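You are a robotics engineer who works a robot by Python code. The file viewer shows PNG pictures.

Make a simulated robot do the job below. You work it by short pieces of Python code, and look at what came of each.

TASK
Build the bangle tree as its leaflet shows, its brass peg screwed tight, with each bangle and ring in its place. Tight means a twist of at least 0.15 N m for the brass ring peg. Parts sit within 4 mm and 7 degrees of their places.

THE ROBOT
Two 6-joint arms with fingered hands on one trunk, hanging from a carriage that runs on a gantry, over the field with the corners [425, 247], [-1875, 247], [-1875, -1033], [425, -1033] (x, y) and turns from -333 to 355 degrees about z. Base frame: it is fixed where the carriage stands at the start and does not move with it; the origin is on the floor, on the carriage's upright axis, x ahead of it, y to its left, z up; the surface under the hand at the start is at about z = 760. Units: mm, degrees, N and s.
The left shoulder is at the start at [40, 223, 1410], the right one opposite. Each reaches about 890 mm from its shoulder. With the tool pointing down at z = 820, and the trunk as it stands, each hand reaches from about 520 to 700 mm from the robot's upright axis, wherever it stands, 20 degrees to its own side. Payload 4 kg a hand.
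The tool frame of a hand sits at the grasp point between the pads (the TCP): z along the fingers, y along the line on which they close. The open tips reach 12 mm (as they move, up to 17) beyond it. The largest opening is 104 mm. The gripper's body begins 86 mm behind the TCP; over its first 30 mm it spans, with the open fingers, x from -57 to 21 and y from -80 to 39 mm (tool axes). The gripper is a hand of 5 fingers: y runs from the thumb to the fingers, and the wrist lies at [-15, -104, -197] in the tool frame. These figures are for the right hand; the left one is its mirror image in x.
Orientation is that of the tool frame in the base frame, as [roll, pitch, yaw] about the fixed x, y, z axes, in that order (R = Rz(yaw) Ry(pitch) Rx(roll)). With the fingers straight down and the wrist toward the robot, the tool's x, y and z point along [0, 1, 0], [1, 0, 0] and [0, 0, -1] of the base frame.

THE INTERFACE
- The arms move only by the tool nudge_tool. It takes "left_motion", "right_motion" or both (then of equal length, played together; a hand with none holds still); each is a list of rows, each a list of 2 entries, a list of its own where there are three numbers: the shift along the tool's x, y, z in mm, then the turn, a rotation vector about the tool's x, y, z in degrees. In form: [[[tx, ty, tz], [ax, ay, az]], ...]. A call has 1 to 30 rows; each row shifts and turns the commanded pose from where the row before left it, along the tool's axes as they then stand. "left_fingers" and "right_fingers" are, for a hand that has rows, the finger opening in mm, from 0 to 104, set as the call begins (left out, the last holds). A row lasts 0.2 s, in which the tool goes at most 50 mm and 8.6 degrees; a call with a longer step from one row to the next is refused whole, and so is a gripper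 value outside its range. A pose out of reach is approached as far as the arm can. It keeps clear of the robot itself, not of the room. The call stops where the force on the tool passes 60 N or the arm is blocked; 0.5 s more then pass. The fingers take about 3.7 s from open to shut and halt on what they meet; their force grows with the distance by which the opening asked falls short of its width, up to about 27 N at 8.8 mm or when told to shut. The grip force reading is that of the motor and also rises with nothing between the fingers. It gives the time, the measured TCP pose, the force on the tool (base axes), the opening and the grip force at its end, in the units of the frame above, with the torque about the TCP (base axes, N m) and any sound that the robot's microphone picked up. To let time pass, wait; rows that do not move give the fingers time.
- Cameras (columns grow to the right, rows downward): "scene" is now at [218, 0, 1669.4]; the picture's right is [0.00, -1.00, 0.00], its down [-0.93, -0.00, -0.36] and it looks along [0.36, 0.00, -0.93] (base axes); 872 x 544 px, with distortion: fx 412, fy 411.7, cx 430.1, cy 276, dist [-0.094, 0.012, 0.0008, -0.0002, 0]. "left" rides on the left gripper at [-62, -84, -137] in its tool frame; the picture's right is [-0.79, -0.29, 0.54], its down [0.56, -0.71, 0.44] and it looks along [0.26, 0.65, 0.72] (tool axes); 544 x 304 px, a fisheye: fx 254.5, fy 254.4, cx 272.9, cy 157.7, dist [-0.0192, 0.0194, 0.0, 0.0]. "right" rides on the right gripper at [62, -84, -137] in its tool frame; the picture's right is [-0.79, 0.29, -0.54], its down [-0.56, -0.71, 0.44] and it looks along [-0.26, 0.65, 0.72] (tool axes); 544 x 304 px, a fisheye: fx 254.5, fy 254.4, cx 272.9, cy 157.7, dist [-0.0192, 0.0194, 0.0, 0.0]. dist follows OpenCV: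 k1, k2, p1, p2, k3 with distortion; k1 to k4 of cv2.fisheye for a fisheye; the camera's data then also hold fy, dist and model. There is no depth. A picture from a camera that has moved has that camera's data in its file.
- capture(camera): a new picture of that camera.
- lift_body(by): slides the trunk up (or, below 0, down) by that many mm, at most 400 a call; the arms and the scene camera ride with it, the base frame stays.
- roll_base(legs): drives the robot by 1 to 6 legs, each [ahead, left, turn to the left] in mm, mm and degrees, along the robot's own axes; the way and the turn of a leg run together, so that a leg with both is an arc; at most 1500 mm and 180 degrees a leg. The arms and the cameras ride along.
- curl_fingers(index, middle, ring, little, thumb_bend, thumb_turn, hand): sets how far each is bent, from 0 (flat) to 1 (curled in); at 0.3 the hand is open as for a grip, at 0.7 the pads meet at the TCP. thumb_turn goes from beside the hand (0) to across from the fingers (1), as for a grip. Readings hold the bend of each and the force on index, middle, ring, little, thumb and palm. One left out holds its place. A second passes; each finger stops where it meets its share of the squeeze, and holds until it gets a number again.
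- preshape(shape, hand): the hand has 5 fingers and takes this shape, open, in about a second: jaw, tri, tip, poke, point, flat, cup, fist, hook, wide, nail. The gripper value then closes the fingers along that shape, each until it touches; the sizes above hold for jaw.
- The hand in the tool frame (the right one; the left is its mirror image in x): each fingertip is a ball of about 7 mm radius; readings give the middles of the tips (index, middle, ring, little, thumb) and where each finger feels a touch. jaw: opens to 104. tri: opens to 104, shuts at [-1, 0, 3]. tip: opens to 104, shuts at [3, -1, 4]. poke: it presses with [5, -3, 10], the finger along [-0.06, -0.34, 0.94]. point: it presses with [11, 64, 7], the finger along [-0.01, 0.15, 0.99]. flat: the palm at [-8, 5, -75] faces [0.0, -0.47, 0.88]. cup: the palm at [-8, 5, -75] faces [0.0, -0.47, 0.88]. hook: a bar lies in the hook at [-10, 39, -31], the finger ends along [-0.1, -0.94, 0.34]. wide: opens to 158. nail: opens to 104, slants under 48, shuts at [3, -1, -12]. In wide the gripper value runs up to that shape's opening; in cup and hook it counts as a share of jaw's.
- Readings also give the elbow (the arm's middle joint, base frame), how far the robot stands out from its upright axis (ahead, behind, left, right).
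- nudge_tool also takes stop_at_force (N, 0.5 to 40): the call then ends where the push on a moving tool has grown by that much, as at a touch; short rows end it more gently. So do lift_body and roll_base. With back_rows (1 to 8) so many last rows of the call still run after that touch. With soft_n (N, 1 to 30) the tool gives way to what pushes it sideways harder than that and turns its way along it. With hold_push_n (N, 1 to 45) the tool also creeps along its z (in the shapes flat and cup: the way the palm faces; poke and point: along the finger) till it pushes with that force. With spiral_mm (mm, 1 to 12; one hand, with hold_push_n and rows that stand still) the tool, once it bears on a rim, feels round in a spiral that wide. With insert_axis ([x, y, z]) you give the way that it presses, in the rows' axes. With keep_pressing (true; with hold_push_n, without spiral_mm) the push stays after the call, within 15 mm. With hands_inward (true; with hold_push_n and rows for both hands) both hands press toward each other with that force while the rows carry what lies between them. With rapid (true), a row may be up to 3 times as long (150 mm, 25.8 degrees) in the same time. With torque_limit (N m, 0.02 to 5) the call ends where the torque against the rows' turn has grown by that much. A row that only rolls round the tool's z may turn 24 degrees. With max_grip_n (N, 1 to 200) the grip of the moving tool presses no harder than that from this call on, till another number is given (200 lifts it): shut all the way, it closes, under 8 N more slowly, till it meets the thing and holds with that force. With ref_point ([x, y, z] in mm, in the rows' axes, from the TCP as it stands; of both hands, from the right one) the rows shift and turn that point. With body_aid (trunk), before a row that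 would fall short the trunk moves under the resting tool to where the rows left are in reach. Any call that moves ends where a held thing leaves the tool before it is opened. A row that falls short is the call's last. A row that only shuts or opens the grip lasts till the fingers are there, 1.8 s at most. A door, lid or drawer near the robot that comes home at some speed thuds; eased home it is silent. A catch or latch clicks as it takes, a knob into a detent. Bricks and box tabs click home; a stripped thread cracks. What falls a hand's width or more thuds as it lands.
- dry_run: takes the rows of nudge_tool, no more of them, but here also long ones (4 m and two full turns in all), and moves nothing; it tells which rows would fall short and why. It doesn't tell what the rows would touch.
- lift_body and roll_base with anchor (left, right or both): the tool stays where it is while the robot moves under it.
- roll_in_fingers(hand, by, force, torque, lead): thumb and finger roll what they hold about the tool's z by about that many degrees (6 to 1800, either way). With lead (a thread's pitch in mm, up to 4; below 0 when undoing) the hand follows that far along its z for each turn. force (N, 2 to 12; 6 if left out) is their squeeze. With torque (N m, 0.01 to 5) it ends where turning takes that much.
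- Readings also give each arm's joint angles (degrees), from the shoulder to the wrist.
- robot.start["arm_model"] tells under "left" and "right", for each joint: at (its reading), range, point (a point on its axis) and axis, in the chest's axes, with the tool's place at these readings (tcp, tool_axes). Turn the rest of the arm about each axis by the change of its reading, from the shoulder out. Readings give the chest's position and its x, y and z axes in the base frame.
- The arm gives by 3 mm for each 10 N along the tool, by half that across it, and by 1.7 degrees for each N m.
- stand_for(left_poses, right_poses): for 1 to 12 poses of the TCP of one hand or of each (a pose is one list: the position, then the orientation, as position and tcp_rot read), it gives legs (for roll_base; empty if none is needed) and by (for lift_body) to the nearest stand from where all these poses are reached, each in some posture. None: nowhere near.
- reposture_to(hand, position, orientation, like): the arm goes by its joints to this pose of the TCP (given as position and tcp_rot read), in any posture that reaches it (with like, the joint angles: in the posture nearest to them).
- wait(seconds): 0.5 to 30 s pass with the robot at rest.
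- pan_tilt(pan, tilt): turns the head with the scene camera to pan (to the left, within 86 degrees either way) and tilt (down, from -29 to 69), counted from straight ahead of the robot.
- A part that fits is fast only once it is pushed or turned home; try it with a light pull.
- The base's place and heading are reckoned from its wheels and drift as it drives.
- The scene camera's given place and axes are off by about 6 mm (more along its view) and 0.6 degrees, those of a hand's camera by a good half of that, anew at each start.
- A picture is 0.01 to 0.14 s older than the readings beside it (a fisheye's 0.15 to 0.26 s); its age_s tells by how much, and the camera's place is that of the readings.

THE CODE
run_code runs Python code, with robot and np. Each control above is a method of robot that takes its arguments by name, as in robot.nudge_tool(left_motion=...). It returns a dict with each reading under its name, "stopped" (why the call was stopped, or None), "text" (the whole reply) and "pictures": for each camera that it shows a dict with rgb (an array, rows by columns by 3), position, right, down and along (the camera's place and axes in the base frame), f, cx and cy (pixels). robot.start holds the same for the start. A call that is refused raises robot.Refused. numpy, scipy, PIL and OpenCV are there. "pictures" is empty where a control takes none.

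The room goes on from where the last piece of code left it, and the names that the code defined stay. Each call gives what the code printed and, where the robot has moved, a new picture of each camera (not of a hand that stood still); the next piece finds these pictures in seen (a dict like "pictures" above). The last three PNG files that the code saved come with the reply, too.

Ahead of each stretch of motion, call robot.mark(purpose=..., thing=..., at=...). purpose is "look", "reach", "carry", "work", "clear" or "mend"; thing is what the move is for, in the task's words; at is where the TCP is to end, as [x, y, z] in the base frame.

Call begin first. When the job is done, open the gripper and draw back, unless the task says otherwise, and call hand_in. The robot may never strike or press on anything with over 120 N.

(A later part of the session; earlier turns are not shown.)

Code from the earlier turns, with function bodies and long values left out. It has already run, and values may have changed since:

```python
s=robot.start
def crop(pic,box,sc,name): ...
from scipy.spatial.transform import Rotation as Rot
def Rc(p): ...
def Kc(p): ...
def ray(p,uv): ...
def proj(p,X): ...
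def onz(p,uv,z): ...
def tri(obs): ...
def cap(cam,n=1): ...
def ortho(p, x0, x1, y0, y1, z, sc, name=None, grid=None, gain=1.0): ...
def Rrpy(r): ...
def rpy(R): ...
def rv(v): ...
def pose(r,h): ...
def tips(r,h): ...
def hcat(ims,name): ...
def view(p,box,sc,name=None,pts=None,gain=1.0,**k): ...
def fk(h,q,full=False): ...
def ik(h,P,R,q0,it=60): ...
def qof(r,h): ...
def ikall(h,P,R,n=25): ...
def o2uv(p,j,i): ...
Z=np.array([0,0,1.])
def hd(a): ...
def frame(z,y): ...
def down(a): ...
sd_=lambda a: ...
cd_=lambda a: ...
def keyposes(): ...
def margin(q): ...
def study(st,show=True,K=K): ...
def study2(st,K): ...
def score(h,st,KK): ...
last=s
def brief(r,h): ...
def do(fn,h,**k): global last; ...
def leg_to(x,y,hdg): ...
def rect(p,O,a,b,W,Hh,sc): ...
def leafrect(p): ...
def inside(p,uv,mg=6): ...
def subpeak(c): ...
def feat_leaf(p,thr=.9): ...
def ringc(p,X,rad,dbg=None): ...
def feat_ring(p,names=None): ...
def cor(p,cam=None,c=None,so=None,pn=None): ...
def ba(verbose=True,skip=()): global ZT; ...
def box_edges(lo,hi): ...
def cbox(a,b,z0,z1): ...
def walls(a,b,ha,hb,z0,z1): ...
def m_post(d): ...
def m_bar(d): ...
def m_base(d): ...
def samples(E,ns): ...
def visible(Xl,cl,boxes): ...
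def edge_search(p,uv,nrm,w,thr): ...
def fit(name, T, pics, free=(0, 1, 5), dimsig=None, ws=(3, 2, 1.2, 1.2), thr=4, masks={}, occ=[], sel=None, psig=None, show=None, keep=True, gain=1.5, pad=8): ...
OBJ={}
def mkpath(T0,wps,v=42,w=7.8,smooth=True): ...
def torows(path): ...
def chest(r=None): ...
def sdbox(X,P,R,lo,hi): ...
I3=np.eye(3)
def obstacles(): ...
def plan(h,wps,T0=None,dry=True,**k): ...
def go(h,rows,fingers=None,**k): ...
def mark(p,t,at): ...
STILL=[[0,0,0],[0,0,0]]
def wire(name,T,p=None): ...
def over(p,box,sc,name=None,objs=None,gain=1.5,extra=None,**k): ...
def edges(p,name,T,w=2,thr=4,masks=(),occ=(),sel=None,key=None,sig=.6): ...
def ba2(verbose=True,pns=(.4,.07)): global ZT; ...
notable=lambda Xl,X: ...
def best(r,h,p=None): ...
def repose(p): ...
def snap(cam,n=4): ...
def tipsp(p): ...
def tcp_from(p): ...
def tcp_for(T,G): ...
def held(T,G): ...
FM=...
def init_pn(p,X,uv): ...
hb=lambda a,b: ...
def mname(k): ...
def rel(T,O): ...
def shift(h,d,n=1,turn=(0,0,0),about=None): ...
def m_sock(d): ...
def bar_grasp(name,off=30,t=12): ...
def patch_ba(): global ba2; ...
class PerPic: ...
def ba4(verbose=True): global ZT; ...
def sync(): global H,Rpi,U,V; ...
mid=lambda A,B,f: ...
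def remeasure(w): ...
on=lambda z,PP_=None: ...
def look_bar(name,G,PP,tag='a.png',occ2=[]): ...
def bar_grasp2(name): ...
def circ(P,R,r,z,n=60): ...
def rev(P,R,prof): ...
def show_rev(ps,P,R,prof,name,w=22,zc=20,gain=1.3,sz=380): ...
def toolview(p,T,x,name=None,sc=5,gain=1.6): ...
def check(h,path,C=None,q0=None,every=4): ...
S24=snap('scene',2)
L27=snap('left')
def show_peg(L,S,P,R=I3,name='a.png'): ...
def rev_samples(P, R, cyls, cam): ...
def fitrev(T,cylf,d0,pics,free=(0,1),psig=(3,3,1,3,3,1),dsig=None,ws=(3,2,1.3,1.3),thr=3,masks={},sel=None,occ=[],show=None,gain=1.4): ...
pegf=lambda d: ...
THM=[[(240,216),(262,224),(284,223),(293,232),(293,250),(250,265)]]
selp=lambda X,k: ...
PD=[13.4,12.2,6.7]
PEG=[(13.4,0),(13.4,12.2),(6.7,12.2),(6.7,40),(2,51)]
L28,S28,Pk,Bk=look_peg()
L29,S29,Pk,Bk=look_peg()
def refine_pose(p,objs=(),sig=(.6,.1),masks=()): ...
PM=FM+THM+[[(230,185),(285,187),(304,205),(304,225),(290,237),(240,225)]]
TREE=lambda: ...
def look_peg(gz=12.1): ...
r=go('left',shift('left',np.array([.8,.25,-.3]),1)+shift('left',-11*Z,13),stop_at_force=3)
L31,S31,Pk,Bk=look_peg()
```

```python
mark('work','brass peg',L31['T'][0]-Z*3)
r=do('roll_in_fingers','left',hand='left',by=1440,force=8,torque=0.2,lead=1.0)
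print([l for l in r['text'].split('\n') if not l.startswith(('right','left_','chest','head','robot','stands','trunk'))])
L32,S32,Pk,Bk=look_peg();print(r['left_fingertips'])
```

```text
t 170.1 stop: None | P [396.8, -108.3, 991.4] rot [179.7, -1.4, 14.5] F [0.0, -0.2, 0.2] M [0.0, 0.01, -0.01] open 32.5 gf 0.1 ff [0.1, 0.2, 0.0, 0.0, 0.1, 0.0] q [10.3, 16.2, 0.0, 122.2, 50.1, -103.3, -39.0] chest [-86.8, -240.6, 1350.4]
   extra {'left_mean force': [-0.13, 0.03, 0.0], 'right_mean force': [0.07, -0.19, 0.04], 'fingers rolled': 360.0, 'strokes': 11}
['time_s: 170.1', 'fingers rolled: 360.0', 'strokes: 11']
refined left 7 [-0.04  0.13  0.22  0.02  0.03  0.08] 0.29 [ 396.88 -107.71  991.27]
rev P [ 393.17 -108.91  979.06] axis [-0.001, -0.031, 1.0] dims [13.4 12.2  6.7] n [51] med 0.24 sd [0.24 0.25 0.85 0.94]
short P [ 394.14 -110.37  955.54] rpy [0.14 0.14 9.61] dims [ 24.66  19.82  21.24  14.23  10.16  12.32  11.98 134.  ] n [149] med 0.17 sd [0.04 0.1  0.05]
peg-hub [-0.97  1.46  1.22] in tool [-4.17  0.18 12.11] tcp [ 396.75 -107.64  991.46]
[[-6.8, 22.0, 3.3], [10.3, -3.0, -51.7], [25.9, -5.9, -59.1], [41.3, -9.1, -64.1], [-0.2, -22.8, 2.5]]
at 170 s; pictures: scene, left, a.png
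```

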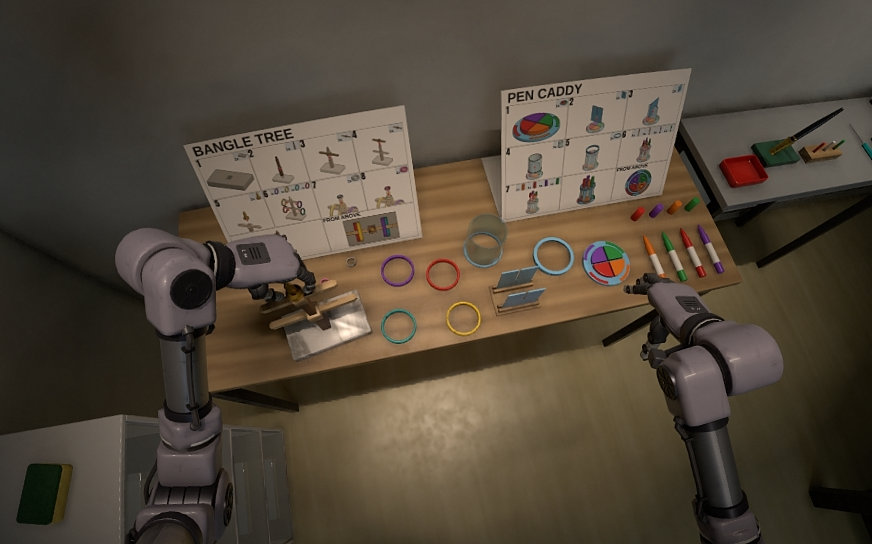

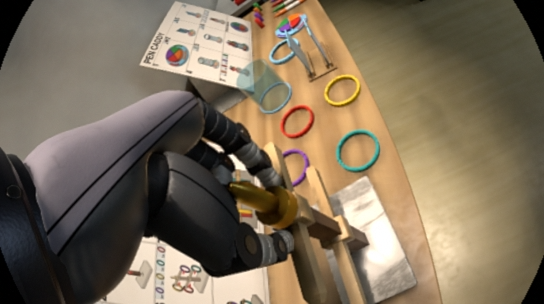

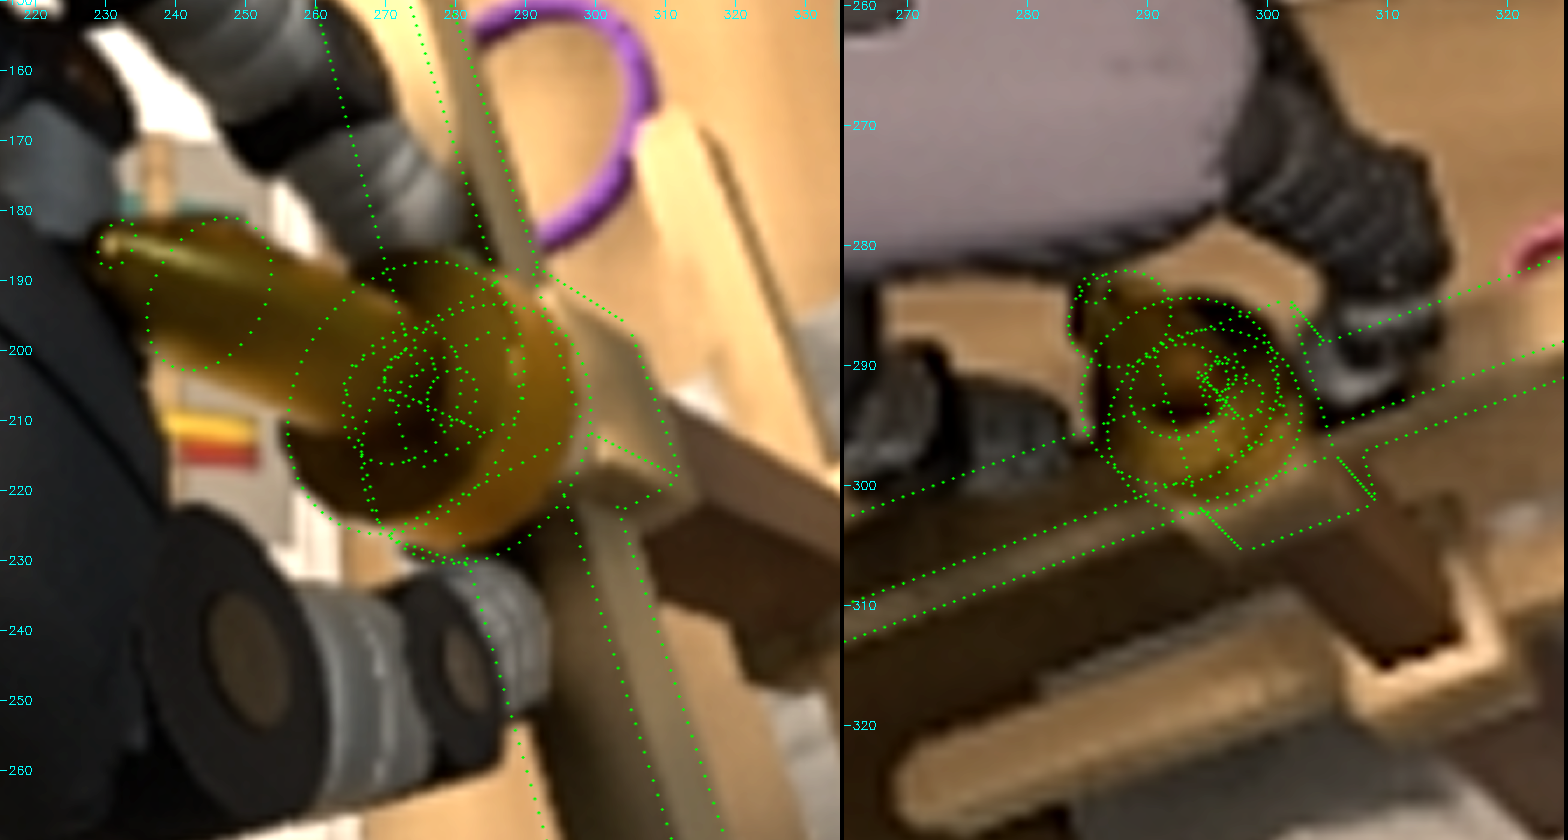

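```python
def peg_gap(L,S=None,show='a.png'):
    Bk=fit('short',OBJ['short'],[L],free=(0,1,5),masks={0:PM},ws=(5,3,2,1.5,1.2))
    d=(Bk[0]-OBJ['post'][0]);d/=np.linalg.norm(d);R=Rot.align_vectors([d],[Z])[0].as_matrix()@rv([0,0,rpy(Bk[1])[2]])
    Bk=fit('short',(Bk[0],R),[L],free=(0,1,5),masks={0:PM},ws=(1.5,1.2))
    Pk,Rk,_=fitrev((Bk[0]+d*24.5,R),pegf,PD,[L],free=(0,1,2),psig=(.1,.1,3,1,1,1),masks={0:THM},sel=selp,ws=(4,3,2,1.3))
    print('peg above the hub bottom',Pk[2]-Bk[0][2]);over(L,(215,150,335,270),7,show,dict(short=Bk),extra=rev(Pk,Rk,PEG),gain=1.6);return Bk,Pk
peg_gap(L31,show='b.png');Bk,Pk=peg_gap(L32)
fit('base',OBJ['base'],[S32],occ=TREE(),sel=lambda X,k:(X[:,2]>25)&(np.abs(X[:,:2]).max(1)>20));fit('base',OBJ['base'],[S24],occ=TREE(),sel=lambda X,k:(X[:,2]>25)&(np.abs(X[:,:2]).max(1)>20))
T0=best(last,'left');ax=Pk.copy()
for a in (-130,-115,-100,-90,-15,0,15,30,45,60):
    R=down(a);P=np.r_[ax[:2],991]-R@np.array([-3.6,-1,0]);C,Rb=chest();print(a,[np.round(q).tolist() for q in ikall('left',Rb.T@(P-C),Rb.T@R,8) if abs(q[3])<130])
```

```text
short P [ 396.19 -112.8   955.54] rpy [0.14 0.14 9.99] dims [ 24.66  19.82  21.24  14.23  10.16  12.32  11.98 134.  ] n [147] med 0.11 sd [0.03 0.08 0.04]
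short P [ 396.15 -112.85  955.54] rpy [-0.15  0.3   9.82] dims [ 24.66  19.82  21.24  14.23  10.16  12.32  11.98 134.  ] n [145] med 0.12 sd [0.03 0.08 0.04]
rev P [ 396.27 -112.93  980.52] axis [0.005, 0.004, 1.0] dims [13.4 12.2  6.7] n [82] med 0.21 sd [0.1  0.08 0.18]
peg above the hub bottom 24.987794231978
short P [ 394.14 -110.37  955.54] rpy [0.14 0.14 9.61] dims [ 24.66  19.82  21.24  14.23  10.16  12.32  11.98 134.  ] n [149] med 0.17 sd [0.04 0.1  0.05]
short P [ 394.24 -110.59  955.54] rpy [-0.98 -0.19  9.13] dims [ 24.66  19.82  21.24  14.23  10.16  12.32  11.98 134.  ] n [148] med 0.18 sd [0.04 0.11 0.05]
rev P [ 394.06 -110.97  979.49] axis [-0.006, 0.016, 1.0] dims [13.4 12.2  6.7] n [89] med 0.29 sd [0.11 0.13 0.21]
peg above the hub bottom 23.94919638052602
base P [ 394.88 -113.42  760.64] rpy [-0.    0.    9.94] dims [ 98.61 168.69  26.45  25.38  18.55] n [108] med 0.19 sd [0.13 0.16 0.15]
base P [ 394.86 -113.52  760.64] rpy [-0.  0. 10.] dims [ 98.61 168.69  26.45  25.38  18.55] n [108] med 0.18 sd [0.12 0.19 0.13]
-130 []
-115 []
-100 []
-90 [[15.0, 16.0, 116.0, 57.0, -111.0, -49.0]]
-15 [[4.0, -11.0, 127.0, -7.0, -94.0, -9.0]]
0 [[4.0, -18.0, 125.0, -23.0, -90.0, -1.0]]
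15 []
30 []
45 []
60 [[8.0, -13.0, 126.0, 128.0, 110.0, -137.0]]
at 170 s; pictures: b.png, a.png
```

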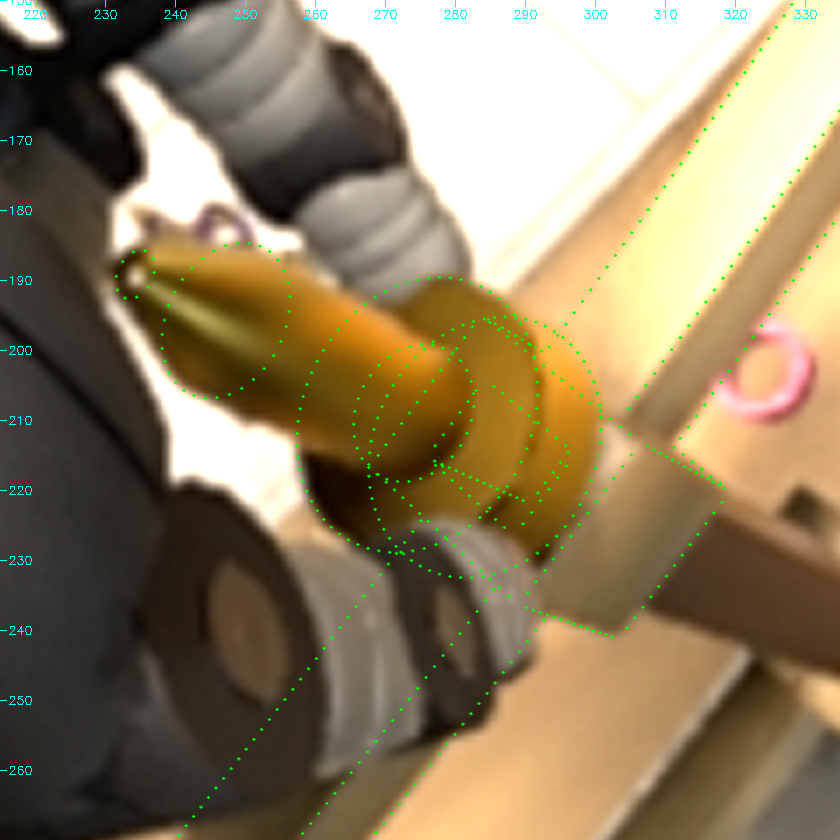

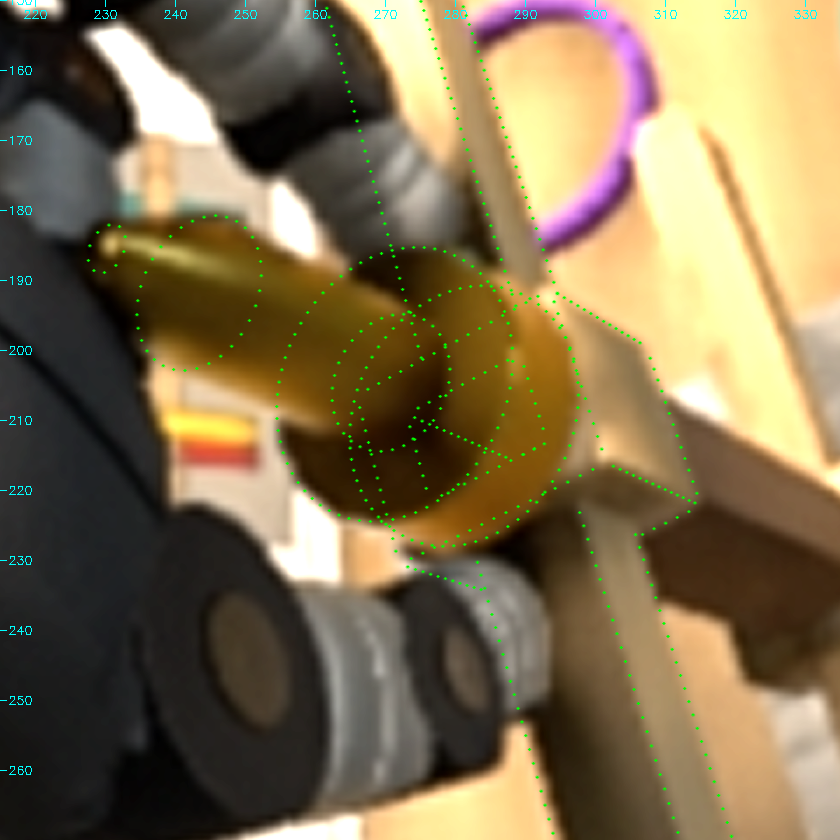

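```python
AX=np.array([395.7,-113.2]);REF=np.array([-4,-1.2,0.])
def rewind(z,a1=-1.):
    T0=best(last,'left');a0=np.degrees(np.arctan2(T0[1][1,1],T0[1][0,1]));c0=T0[0]+T0[1]@REF;c1=np.r_[AX,z];n=int(np.ceil((a1-a0)/8.4));R1=down(a1)
    path=[(c0+(c1-c0)*k/n-mid(T0[1],R1,k/n)@REF,mid(T0[1],R1,k/n)) for k in range(n+1)]
    return go('left',torows(path))
mark('work','brass peg',np.r_[AX,990.5])
r=rewind(990.8)
r=go('left',[STILL]*5,0,max_grip_n=9);print(r['left_fingertips'])
r=go('left',[[[0,0,.04],[0,0,14.5]]]*6,ref_point=REF.tolist(),torque_limit=0.1)
T=best(r,'left');print(T[0]+T[1]@REF,r['left_fingertips'])
```

```text
t 172.3 stop: None | P [396.9, -109.7, 991.8] rot [179.8, -0.3, 74.9] F [-0.5, 0.3, 0.0] M [0.0, 0.0, 0.0] open 34.3 gf 0.1 ff [0.1, 0.1, 0.0, 0.0, 0.0, 0.0] q [4.1, -11.3, 0.0, 127.2, -7.8, -93.6, -9.4] chest [-86.8, -240.4, 1350.4]
   extra {'left hand out of reach, approached as far as the arm can': "row 8 (row 8: the arm would meet the robot's body; short by 0.0 mm and 6.0 degrees)", "left joints allow a turn about the tool's z of": [80.0, 0.0]}
t 174.2 stop: None | P [396.9, -110.0, 991.7] rot [179.7, -0.4, 75.4] F [0.0, 0.2, 0.3] M [0.02, 0.0, 0.01] open 24.2 gf 9.3 ff [7.0, 0.0, 0.1, 0.1, 7.2, 0.0] q [4.1, -11.6, 0.0, 127.1, -8.4, -93.4, -9.2] chest [-86.8, -240.6, 1350.4]
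   extra {'left_mean force': [-0.04, -0.08, 0.01], 'left_touch': [[-6.6, 12.0, 3.8], None, None, None, [1.4, -12.8, 2.6]], 'right_mean force': [0.0, -0.03, -0.07], "left joints allow a turn about the tool's z of": [80.0, 0.0]}
[[-7.3, 16.5, 4.2], [10.0, -2.9, -57.1], [26.9, -5.6, -64.0], [43.7, -8.0, -69.3], [0.8, -19.5, 2.0]]
t 175.9 stop: None | P [398.2, -113.5, 990.6] rot [180.0, -0.5, -9.4] F [-0.6, 0.1, 0.5] M [-0.04, 0.02, 0.01] open 23.5 gf 9.4 ff [7.4, 0.0, 0.0, 0.0, 7.3, 0.0] q [17.8, 15.0, 0.0, 113.1, 59.5, -115.2, -57.1] chest [-86.8, -240.6, 1350.4]
   extra {'left_touch': [[-7.1, 12.6, 4.2], None, None, None, [-0.4, -12.2, 2.4]], "left joints allow a turn about the tool's z of": [0.0, -80.0]}
[ 394.75 -111.1   990.66] [[-7.3, 16.5, 4.2], [10.3, -2.0, -58.6], [26.4, -5.3, -66.3], [42.9, -6.8, -70.5], [0.6, -18.1, 2.1]]
at 176 s; pictures: scene, left
```

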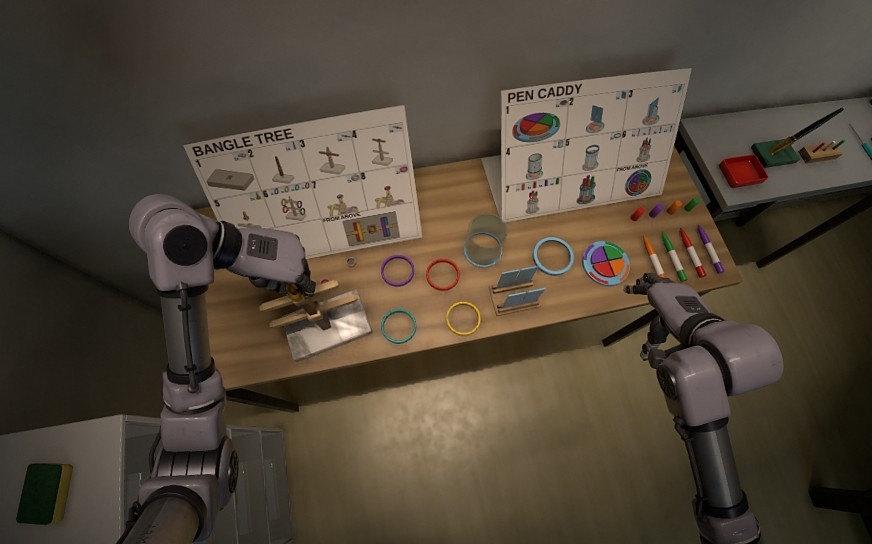

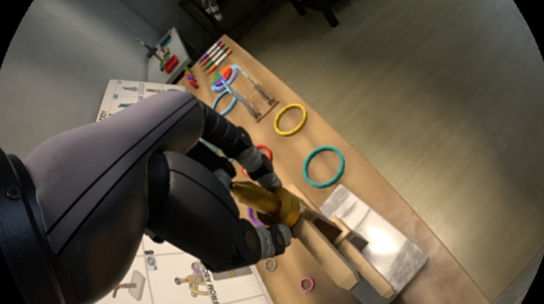

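```python
def yaw_of(R): return np.degrees(np.arctan2(R[1,1],R[0,1]))
def quiet(rows,fingers=None,**k):
    global last
    a={'left_motion':rows}
    if fingers is not None: a['left_fingers']=fingers
    last=robot.nudge_tool(**a,**k);return last
def line(tag,r):
    T=best(r,'left');ex=[(k,v) for k,v in r.items() if k not in s and not k.startswith(('left_','right_','left joints'))]
    print(tag,r['time_s'],'yaw',round(yaw_of(T[1]),1),'axis',T[0]+T[1]@REF,'M',r['left_moment'],'F',r['left_ft_force'],'open',r['left_opening'],'ff',r['left_finger forces'][0],r['left_finger forces'][4],r['stopped'],ex)
def back(z,a1=-18.):
    r=quiet([STILL]*2,33);T=best(r,'left');da=a1-yaw_of(T[1]);d=T[1].T@(np.r_[AX,z]-T[0]-T[1]@REF)*.5
    r=quiet([[d.tolist(),[0,0,-6]]]+[[[0,0,0],[0,0,-(da-6)/4]]]*4,ref_point=REF.tolist());line(' back',r)
TOT=360+85
for k in range(9):
    back(993-TOT/360-1.3)
    r=quiet([STILL]*4,0,max_grip_n=9);y0=yaw_of(best(r,'left')[1])
    if min(r['left_finger forces'][0],r['left_finger forces'][4])<3: line('weak',r);break
    r=quiet([[[0,0,.04],[0,0,(y0+94)/6]]]*6,ref_point=REF.tolist(),torque_limit=0.1);TOT+=y0-yaw_of(best(r,'left')[1]);line('turn %d'%TOT,r)
    if r['stopped'] or abs(r['left_moment'][2])>.08: break
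L33=snap('left');S33=snap('scene',2);Bk,Pk=peg_gap(L33)
```

```text
back 179.0 yaw -18.2 axis [ 395.25 -112.47  989.45] M [-0.01, -0.02, -0.01] F [0.9, -0.3, 1.5] open 33.6 ff 0.1 0.0 None []
turn 520 182.8 yaw -94.0 axis [ 394.5  -111.61  989.58] M [0.02, 0.0, 0.06] F [0.9, 0.4, 0.6] open 19.8 ff 5.5 5.2 None []
 back 186.1 yaw -17.8 axis [ 395.32 -113.18  990.6 ] M [0.02, 0.04, 0.0] F [0.0, -0.4, 1.1] open 30.6 ff 0.1 0.0 None []
turn 596 189.6 yaw -93.9 axis [ 395.1  -111.9   990.04] M [-0.02, 0.0, 0.01] F [-0.3, 0.4, 0.0] open 22.9 ff 7.9 7.9 None []
 back 193.1 yaw -18.1 axis [ 395.66 -112.43  990.75] M [0.0, -0.03, 0.03] F [-0.6, 0.3, -0.1] open 33.5 ff 0.0 0.0 None []
turn 672 196.6 yaw -94.0 axis [ 395.55 -113.42  990.07] M [-0.02, -0.01, 0.02] F [-0.3, 0.4, -0.7] open 23.4 ff 7.7 7.7 None []
 back 199.8 yaw -17.9 axis [ 395.55 -112.04  990.4 ] M [-0.01, -0.02, 0.02] F [-0.3, 0.4, -1.1] open 34.4 ff 0.1 0.1 None []
turn 748 203.1 yaw -94.2 axis [ 395.24 -112.46  990.14] M [-0.02, 0.03, 0.04] F [0.0, -0.7, -0.3] open 21.7 ff 7.7 7.5 None []
 back 206.4 yaw -18.2 axis [ 394.35 -114.26  990.25] M [-0.03, -0.01, 0.03] F [-0.4, 0.9, 0.0] open 33.5 ff 0.0 0.0 None []
turn 824 210.2 yaw -94.0 axis [ 395.42 -114.    989.22] M [0.02, 0.03, 0.0] F [-0.6, -0.3, -0.7] open 23.8 ff 7.6 7.8 None []
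 back 213.5 yaw -18.1 axis [ 396.2  -112.65  990.05] M [0.0, -0.04, 0.01] F [-0.6, 0.2, -0.1] open 34.3 ff 0.1 0.0 None []
turn 900 216.9 yaw -94.0 axis [ 396.98 -112.24  989.64] M [-0.04, 0.01, 0.03] F [0.0, -0.5, 0.5] open 23.6 ff 7.1 6.7 None []
 back 220.2 yaw -18.0 axis [ 396.57 -112.93  990.61] M [-0.02, 0.02, 0.0] F [0.1, 0.0, 0.4] open 33.6 ff 0.0 0.1 None []
turn 975 223.9 yaw -93.9 axis [ 395.92 -113.34  989.64] M [-0.01, -0.04, -0.01] F [-0.1, -0.4, 0.7] open 22.8 ff 7.8 7.3 None []
 back 227.2 yaw -18.0 axis [ 394.76 -113.87  989.48] M [0.01, 0.0, 0.01] F [-0.5, 0.8, -0.6] open 33.5 ff 0.0 0.1 None []
turn 1051 230.9 yaw -94.0 axis [ 394.31 -113.09  989.86] M [-0.01, -0.02, 0.05] F [0.0, -0.3, 0.3] open 22.4 ff 7.9 7.7 None []
 back 234.0 yaw -18.1 axis [ 395.49 -112.5   989.32] M [-0.02, 0.01, -0.02] F [0.6, -1.0, 0.9] open 32.9 ff 0.0 0.1 None []
turn 1127 237.6 yaw -94.1 axis [ 395.83 -112.44  989.07] M [0.04, 0.02, 0.01] F [0.7, -0.3, -0.2] open 23.1 ff 4.1 3.9 None []
short P [ 393.33 -112.74  955.54] rpy [0.14 0.14 8.11] dims [ 24.66  19.82  21.24  14.23  10.16  12.32  11.98 134.  ] n [122] med 0.15 sd [0.06 0.13 0.07]
short P [ 393.48 -112.81  955.54] rpy [-0.3  -0.56  7.96] dims [ 24.66  19.82  21.24  14.23  10.16  12.32  11.98 134.  ] n [126] med 0.13 sd [0.06 0.14 0.07]
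rev P [ 392.41 -112.69  979.32] axis [-0.01, 0.004, 1.0] dims [13.4 12.2  6.7] n [85] med 0.28 sd [0.11 0.11 0.23]
peg above the hub bottom 23.785213697819472
at 238 s; pictures: scene, left, a.png
```

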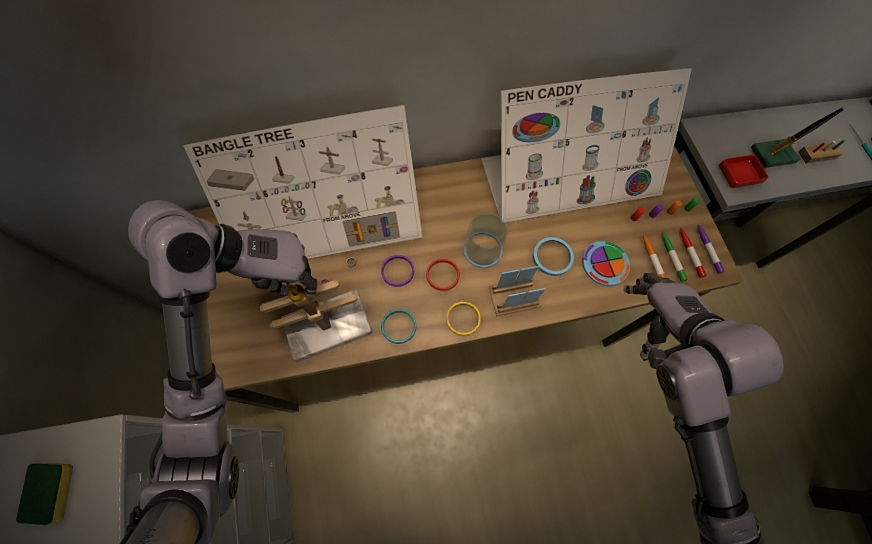

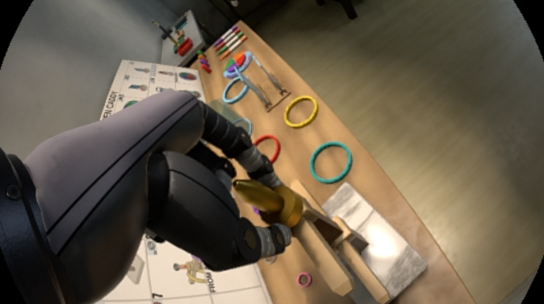

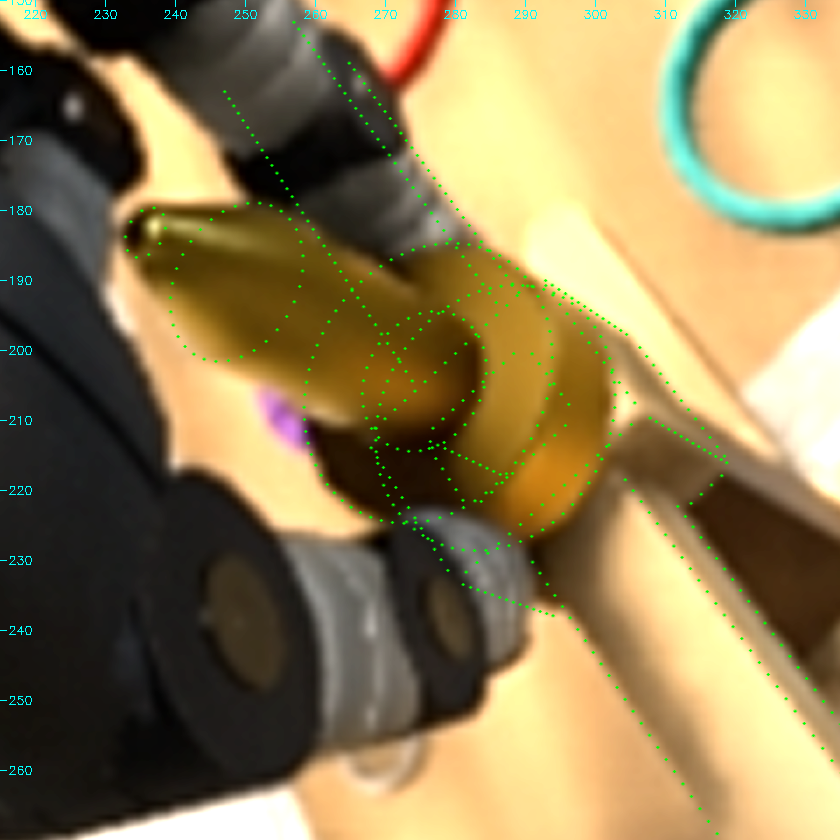

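```python
back(989)
L34=snap('left');S34=snap('scene',2);refine_pose(L34,[('base',OBJ['base'],TREE())],masks=FM);Bk,Pk=peg_gap(L34)
hcat([view(L31,(255,180,335,260),9,gain=1.8),view(L34,(255,180,335,260),9,gain=1.8)],'b.png')
hcat([view(S31,(275,272,320,317),11,gain=1.8),view(S33,(275,272,320,317),11,gain=1.8),view(S34,(275,272,320,317),11,gain=1.8)],'c.png')
```

```text
back 240.8 yaw -17.9 axis [ 394.64 -111.89  988.27] M [0.0, 0.0, 0.01] F [0.5, 0.2, 0.1] open 33.4 ff 0.1 0.1 None []
refined left 12 [-0.56  0.1  -0.39  0.94  0.86  1.21] 0.58 [ 397.72 -110.72  988.3 ]
short P [ 395.69 -115.02  955.54] rpy [0.14 0.14 8.23] dims [ 24.66  19.82  21.24  14.23  10.16  12.32  11.98 134.  ] n [134] med 0.13 sd [0.04 0.08 0.05]
short P [ 395.71 -114.93  955.54] rpy [0.48 0.05 8.44] dims [ 24.66  19.82  21.24  14.23  10.16  12.32  11.98 134.  ] n [132] med 0.11 sd [0.04 0.08 0.05]
rev P [ 395.74 -114.8   977.45] axis [0.002, -0.008, 1.0] dims [13.4 12.2  6.7] n [80] med 0.23 sd [0.1  0.07 0.18]
peg above the hub bottom 21.914727301011567
at 241 s; pictures: scene, left, a.png, b.png, c.png
```

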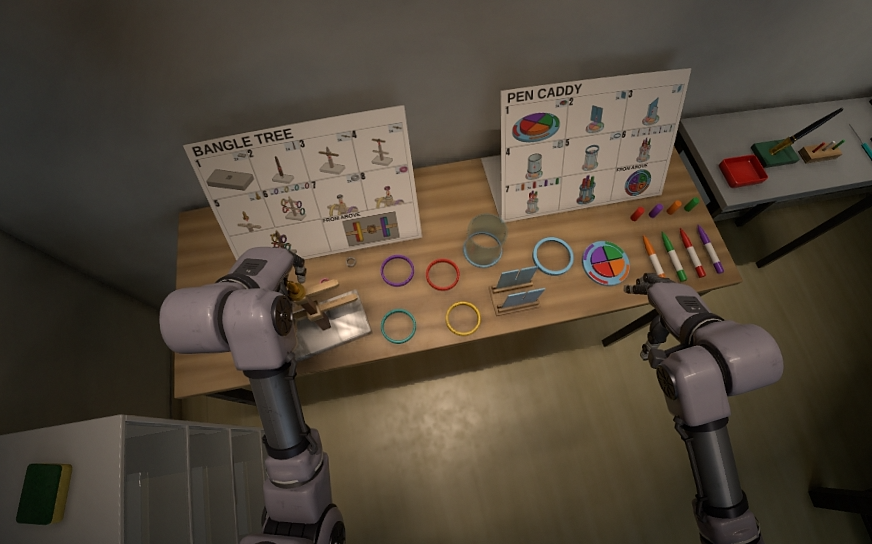

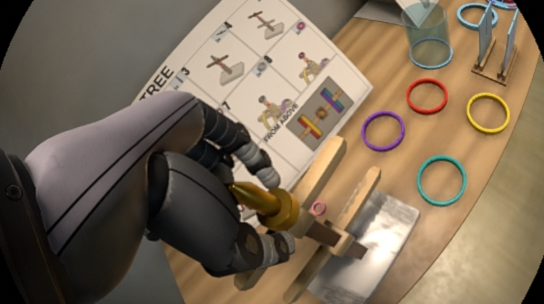

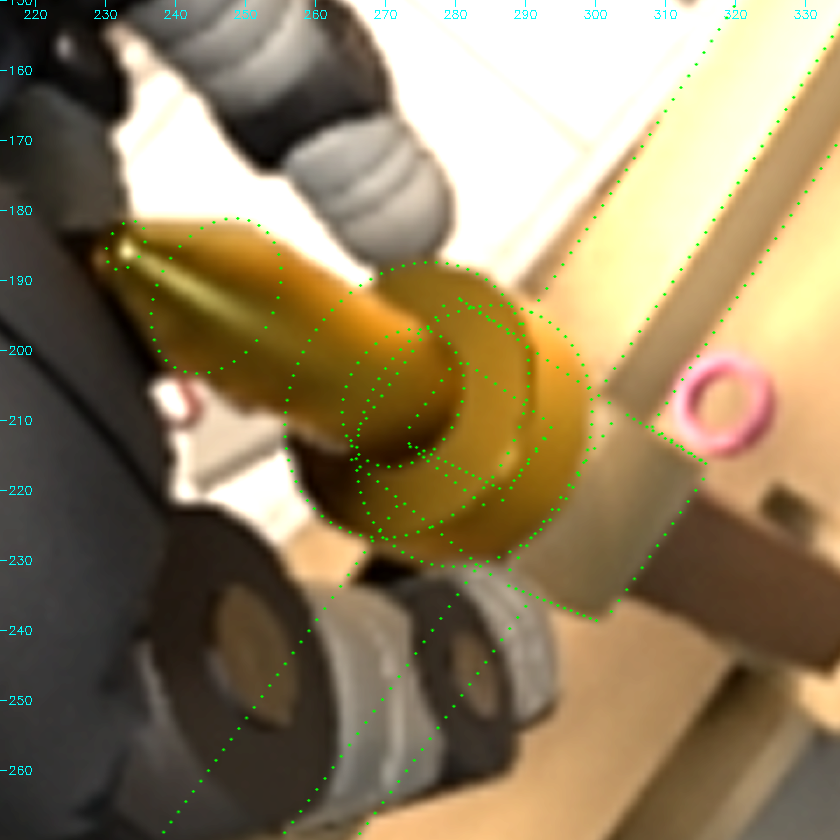

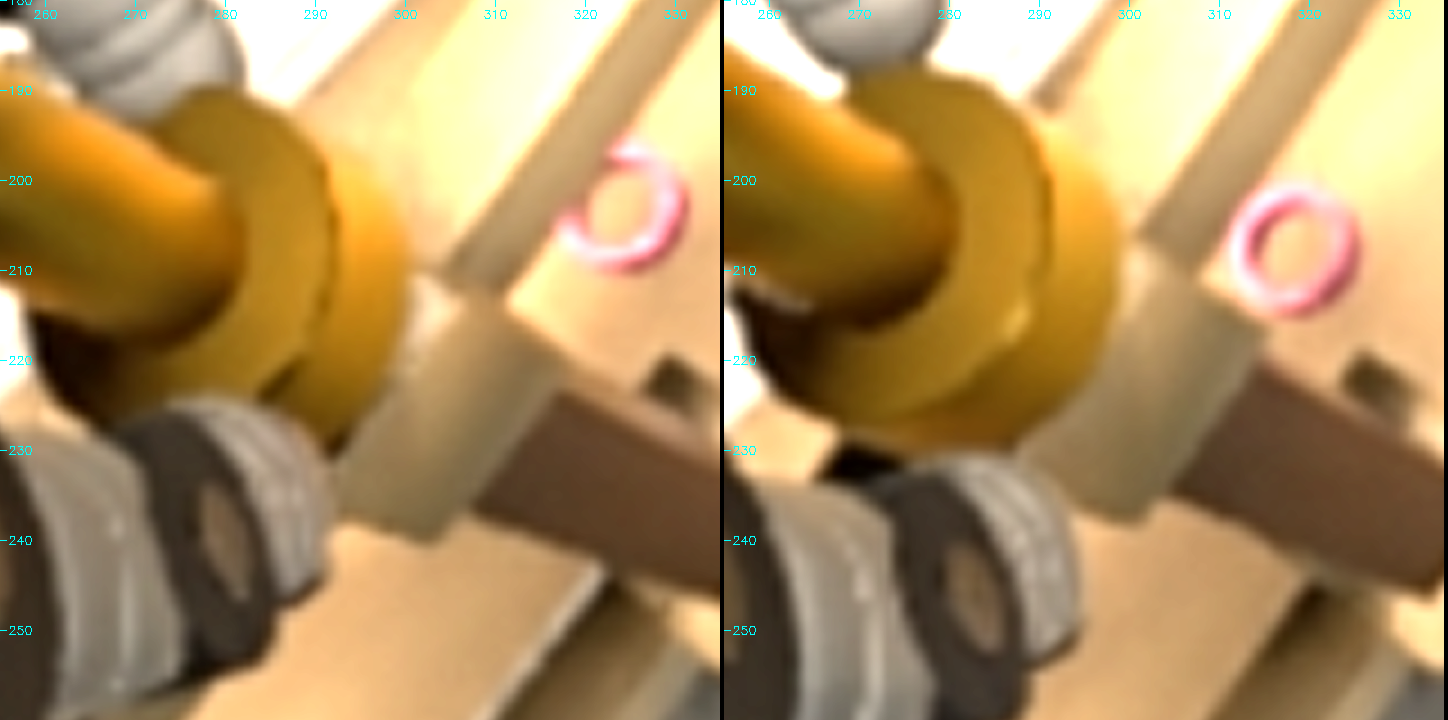

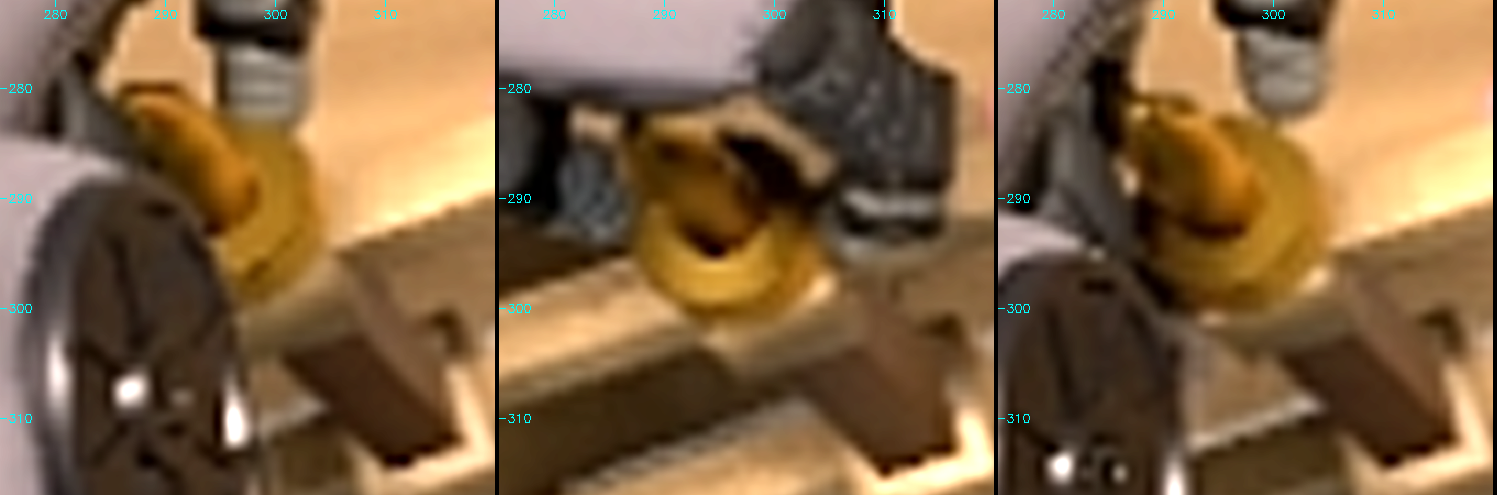

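```python
mark('work','brass peg',L34['T'][0])
r=quiet([STILL]*6,0,max_grip_n=200);line('grip',r);print(r['left_fingertips'],r.get('left_touch'))
r=quiet([[[0,0,0],[0,0,3]]]*24,ref_point=REF.tolist(),torque_limit=0.2);line('turn',r);print(r['left_fingertips'],r.get('left_touch'))
L35=snap('left');S35=snap('scene',2)
bsel=lambda X,k:(X[:,2]>25)&(np.abs(X[:,:2]).max(1)>20)
fit('base',OBJ['base'],[S35],occ=TREE(),sel=bsel)
view(L35,(215,150,335,270),7,'a.png',gain=1.6);
```

```text
grip 242.7 yaw -18.1 axis [ 395.11 -112.68  988.37] M [-0.01, -0.06, 0.02] F [0.9, -0.2, 0.2] open 18.7 ff 26.2 25.3 None []
[[-6.5, 15.2, 4.4], [9.7, -2.6, -56.9], [27.1, -6.4, -64.8], [41.8, -9.2, -68.6], [3.5, -17.2, 2.5]] [[-5.5, 10.6, 4.2], None, None, None, [1.0, -14.4, 2.3]]
turn 248.1 yaw -89.9 axis [ 395.1  -112.42  988.  ] M [-0.01, 0.01, 0.03] F [0.5, 0.7, -1.4] open 18.6 ff 25.5 25.2 None []
[[-6.5, 15.2, 4.4], [9.9, -2.4, -58.5], [27.2, -4.0, -66.2], [42.3, -7.1, -71.4], [-0.8, -18.8, 2.2]] [[-5.8, 11.2, 3.8], None, None, None, [-1.6, -13.9, 2.2]]
base P [ 394.8  -113.51  760.64] rpy [-0.    0.   10.15] dims [ 98.61 168.69  26.45  25.38  18.55] n [108] med 0.2 sd [0.13 0.16 0.14]
at 248 s; pictures: scene, left, a.png
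```

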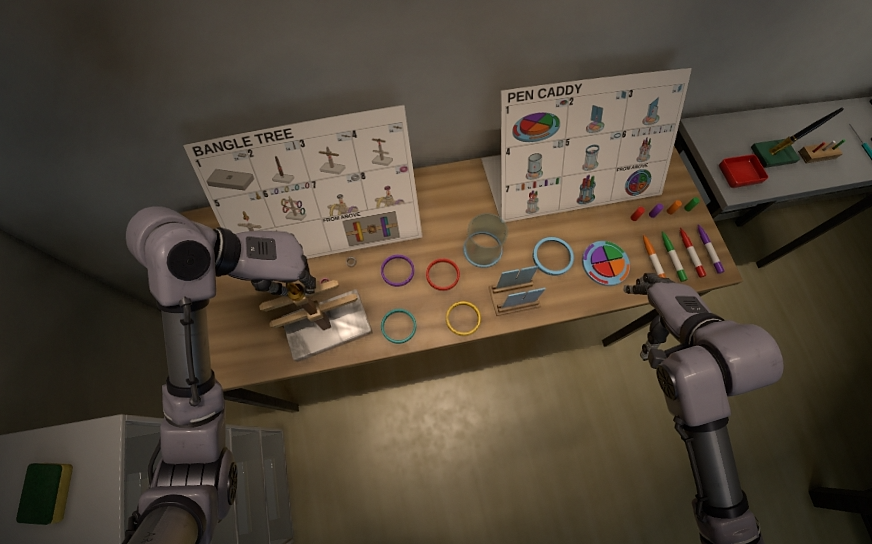

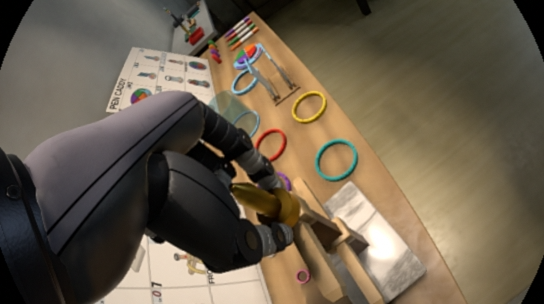

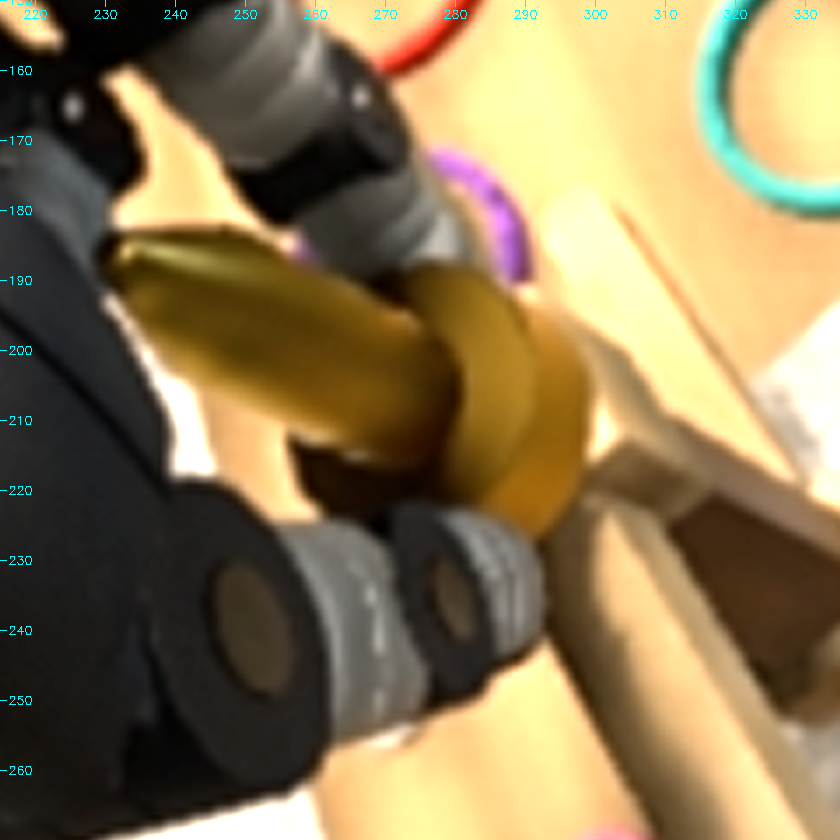

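```python
TOT+=72
for k in range(4):
    back(988.3)
    L=snap('left',2);refine_pose(L,[('base',OBJ['base'],TREE())],masks=FM,sig=(1,.6));peg_gap(L)
    r=quiet([STILL]*4,0,max_grip_n=17);y0=yaw_of(best(r,'left')[1])
    r=quiet([[[0,0,.02],[0,0,(y0+94)/11]]]*11,ref_point=REF.tolist(),torque_limit=0.1);TOT+=y0-yaw_of(best(r,'left')[1]);line('turn %d'%TOT,r)
    if r['stopped'] or abs(r['left_moment'][2])>.08: break
print(r['left_fingertips'],r.get('left_touch'))
L36=snap('left');S36=snap('scene',2);fit('base',OBJ['base'],[S36],occ=TREE(),sel=bsel);view(L36,(215,150,335,270),7,'b.png',gain=1.6);
```

```text
back 251.4 yaw -17.9 axis [ 395.03 -114.3   987.88] M [0.01, -0.01, -0.01] F [0.6, 0.0, 0.4] open 35.4 ff 0.0 0.1 None []
refined left 27 [-0.36  0.77  0.2   0.29 -0.02  0.18] 0.36 [ 397.86 -110.41  987.64]
short P [ 395.41 -114.15  955.54] rpy [0.14 0.14 7.62] dims [ 24.66  19.82  21.24  14.23  10.16  12.32  11.98 134.  ] n [131] med 0.13 sd [0.04 0.1  0.05]
short P [ 395.44 -114.13  955.54] rpy [0.21 0.01 7.67] dims [ 24.66  19.82  21.24  14.23  10.16  12.32  11.98 134.  ] n [130] med 0.12 sd [0.04 0.1  0.05]
rev P [ 395.48 -114.26  977.71] axis [0.001, -0.004, 1.0] dims [13.4 12.2  6.7] n [86] med 0.19 sd [0.1  0.06 0.18]
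peg above the hub bottom 22.17601448199241
turn 1276 256.2 yaw -94.3 axis [ 394.93 -113.54  987.62] M [0.01, 0.01, 0.04] F [0.2, 0.2, 0.5] open 21.8 ff 14.8 15.0 None []
 back 259.6 yaw -17.9 axis [ 396.03 -114.51  988.2 ] M [0.01, 0.01, -0.02] F [-0.9, 0.0, 0.7] open 33.7 ff 0.0 0.0 None []
refined left 27 [-0.86  1.96  0.2   0.36 -0.12  0.01] 0.34 [ 398.45 -109.11  987.93]
short P [ 395.37 -113.77  955.54] rpy [0.14 0.14 7.45] dims [ 24.66  19.82  21.24  14.23  10.16  12.32  11.98 134.  ] n [134] med 0.14 sd [0.04 0.09 0.05]
short P [ 395.4  -113.78  955.54] rpy [0.09 0.01 7.42] dims [ 24.66  19.82  21.24  14.23  10.16  12.32  11.98 134.  ] n [134] med 0.13 sd [0.04 0.09 0.05]
rev P [ 395.43 -113.97  977.57] axis [0.0, -0.002, 1.0] dims [13.4 12.2  6.7] n [83] med 0.17 sd [0.11 0.07 0.18]
peg above the hub bottom 22.032363490360808
turn 1352 264.3 yaw -94.0 axis [ 397.82 -113.6   988.5 ] M [0.01, 0.04, 0.02] F [0.3, -0.4, -1.1] open 22.3 ff 6.9 6.4 None []
 back 267.5 yaw -18.0 axis [ 394.61 -112.95  987.67] M [0.01, 0.02, -0.03] F [0.3, -0.4, 0.4] open 32.4 ff 0.0 0.1 None []
refined left 27 [-0.15 -0.46  0.51  0.21  0.33 -0.03] 0.37 [ 397.2  -110.23  987.37]
short P [ 395.41 -113.98  955.54] rpy [0.14 0.14 7.14] dims [ 24.66  19.82  21.24  14.23  10.16  12.32  11.98 134.  ] n [128] med 0.12 sd [0.04 0.09 0.05]
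short P [ 395.43 -113.98  955.54] rpy [0.16 0.01 7.16] dims [ 24.66  19.82  21.24  14.23  10.16  12.32  11.98 134.  ] n [127] med 0.12 sd [0.04 0.09 0.05]
rev P [ 395.47 -114.12  977.46] axis [0.001, -0.003, 1.0] dims [13.4 12.2  6.7] n [87] med 0.22 sd [0.1  0.07 0.18]
peg above the hub bottom 21.91842081034872
turn 1427 272.6 yaw -93.5 axis [ 394.56 -112.14  988.09] M [-0.03, 0.0, 0.03] F [0.3, 0.4, 0.2] open 21.4 ff 15.2 15.2 None []
 back 276.1 yaw -18.2 axis [ 394.35 -112.88  988.21] M [0.0, 0.0, -0.01] F [0.4, 0.7, 0.0] open 33.5 ff 0.1 0.0 None []
refined left 27 [-0.23  0.24  0.3   0.14  0.19  0.07] 0.35 [ 396.74 -109.71  987.61]
short P [ 395.52 -114.22  955.54] rpy [0.14 0.14 7.57] dims [ 24.66  19.82  21.24  14.23  10.16  12.32  11.98 134.  ] n [132] med 0.13 sd [0.04 0.1  0.05]
short P [ 395.54 -114.2   955.54] rpy [0.23 0.04 7.63] dims [ 24.66  19.82  21.24  14.23  10.16  12.32  11.98 134.  ] n [131] med 0.13 sd [0.04 0.1  0.05]
rev P [ 395.54 -114.28  977.19] axis [0.001, -0.004, 1.0] dims [13.4 12.2  6.7] n [85] med 0.25 sd [0.11 0.06 0.18]
peg above the hub bottom 21.648753685181305
turn 1503 280.7 yaw -94.0 axis [ 395.82 -113.31  987.64] M [0.01, -0.01, 0.05] F [0.2, -0.7, -0.2] open 20.9 ff 15.5 15.3 None []
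[[-6.4, 16.2, 3.3], [9.8, -3.3, -58.8], [25.8, -4.0, -66.2], [42.9, -7.0, -69.7], [-0.3, -19.6, 2.8]] [[-7.6, 12.7, 3.7], None, None, None, [0.5, -14.0, 2.2]]
base P [ 394.59 -113.76  760.64] rpy [-0.    0.   10.15] dims [ 98.61 168.69  26.45  25.38  18.55] n [108] med 0.19 sd [0.13 0.15 0.15]
at 281 s; pictures: scene, left, a.png, b.png
```

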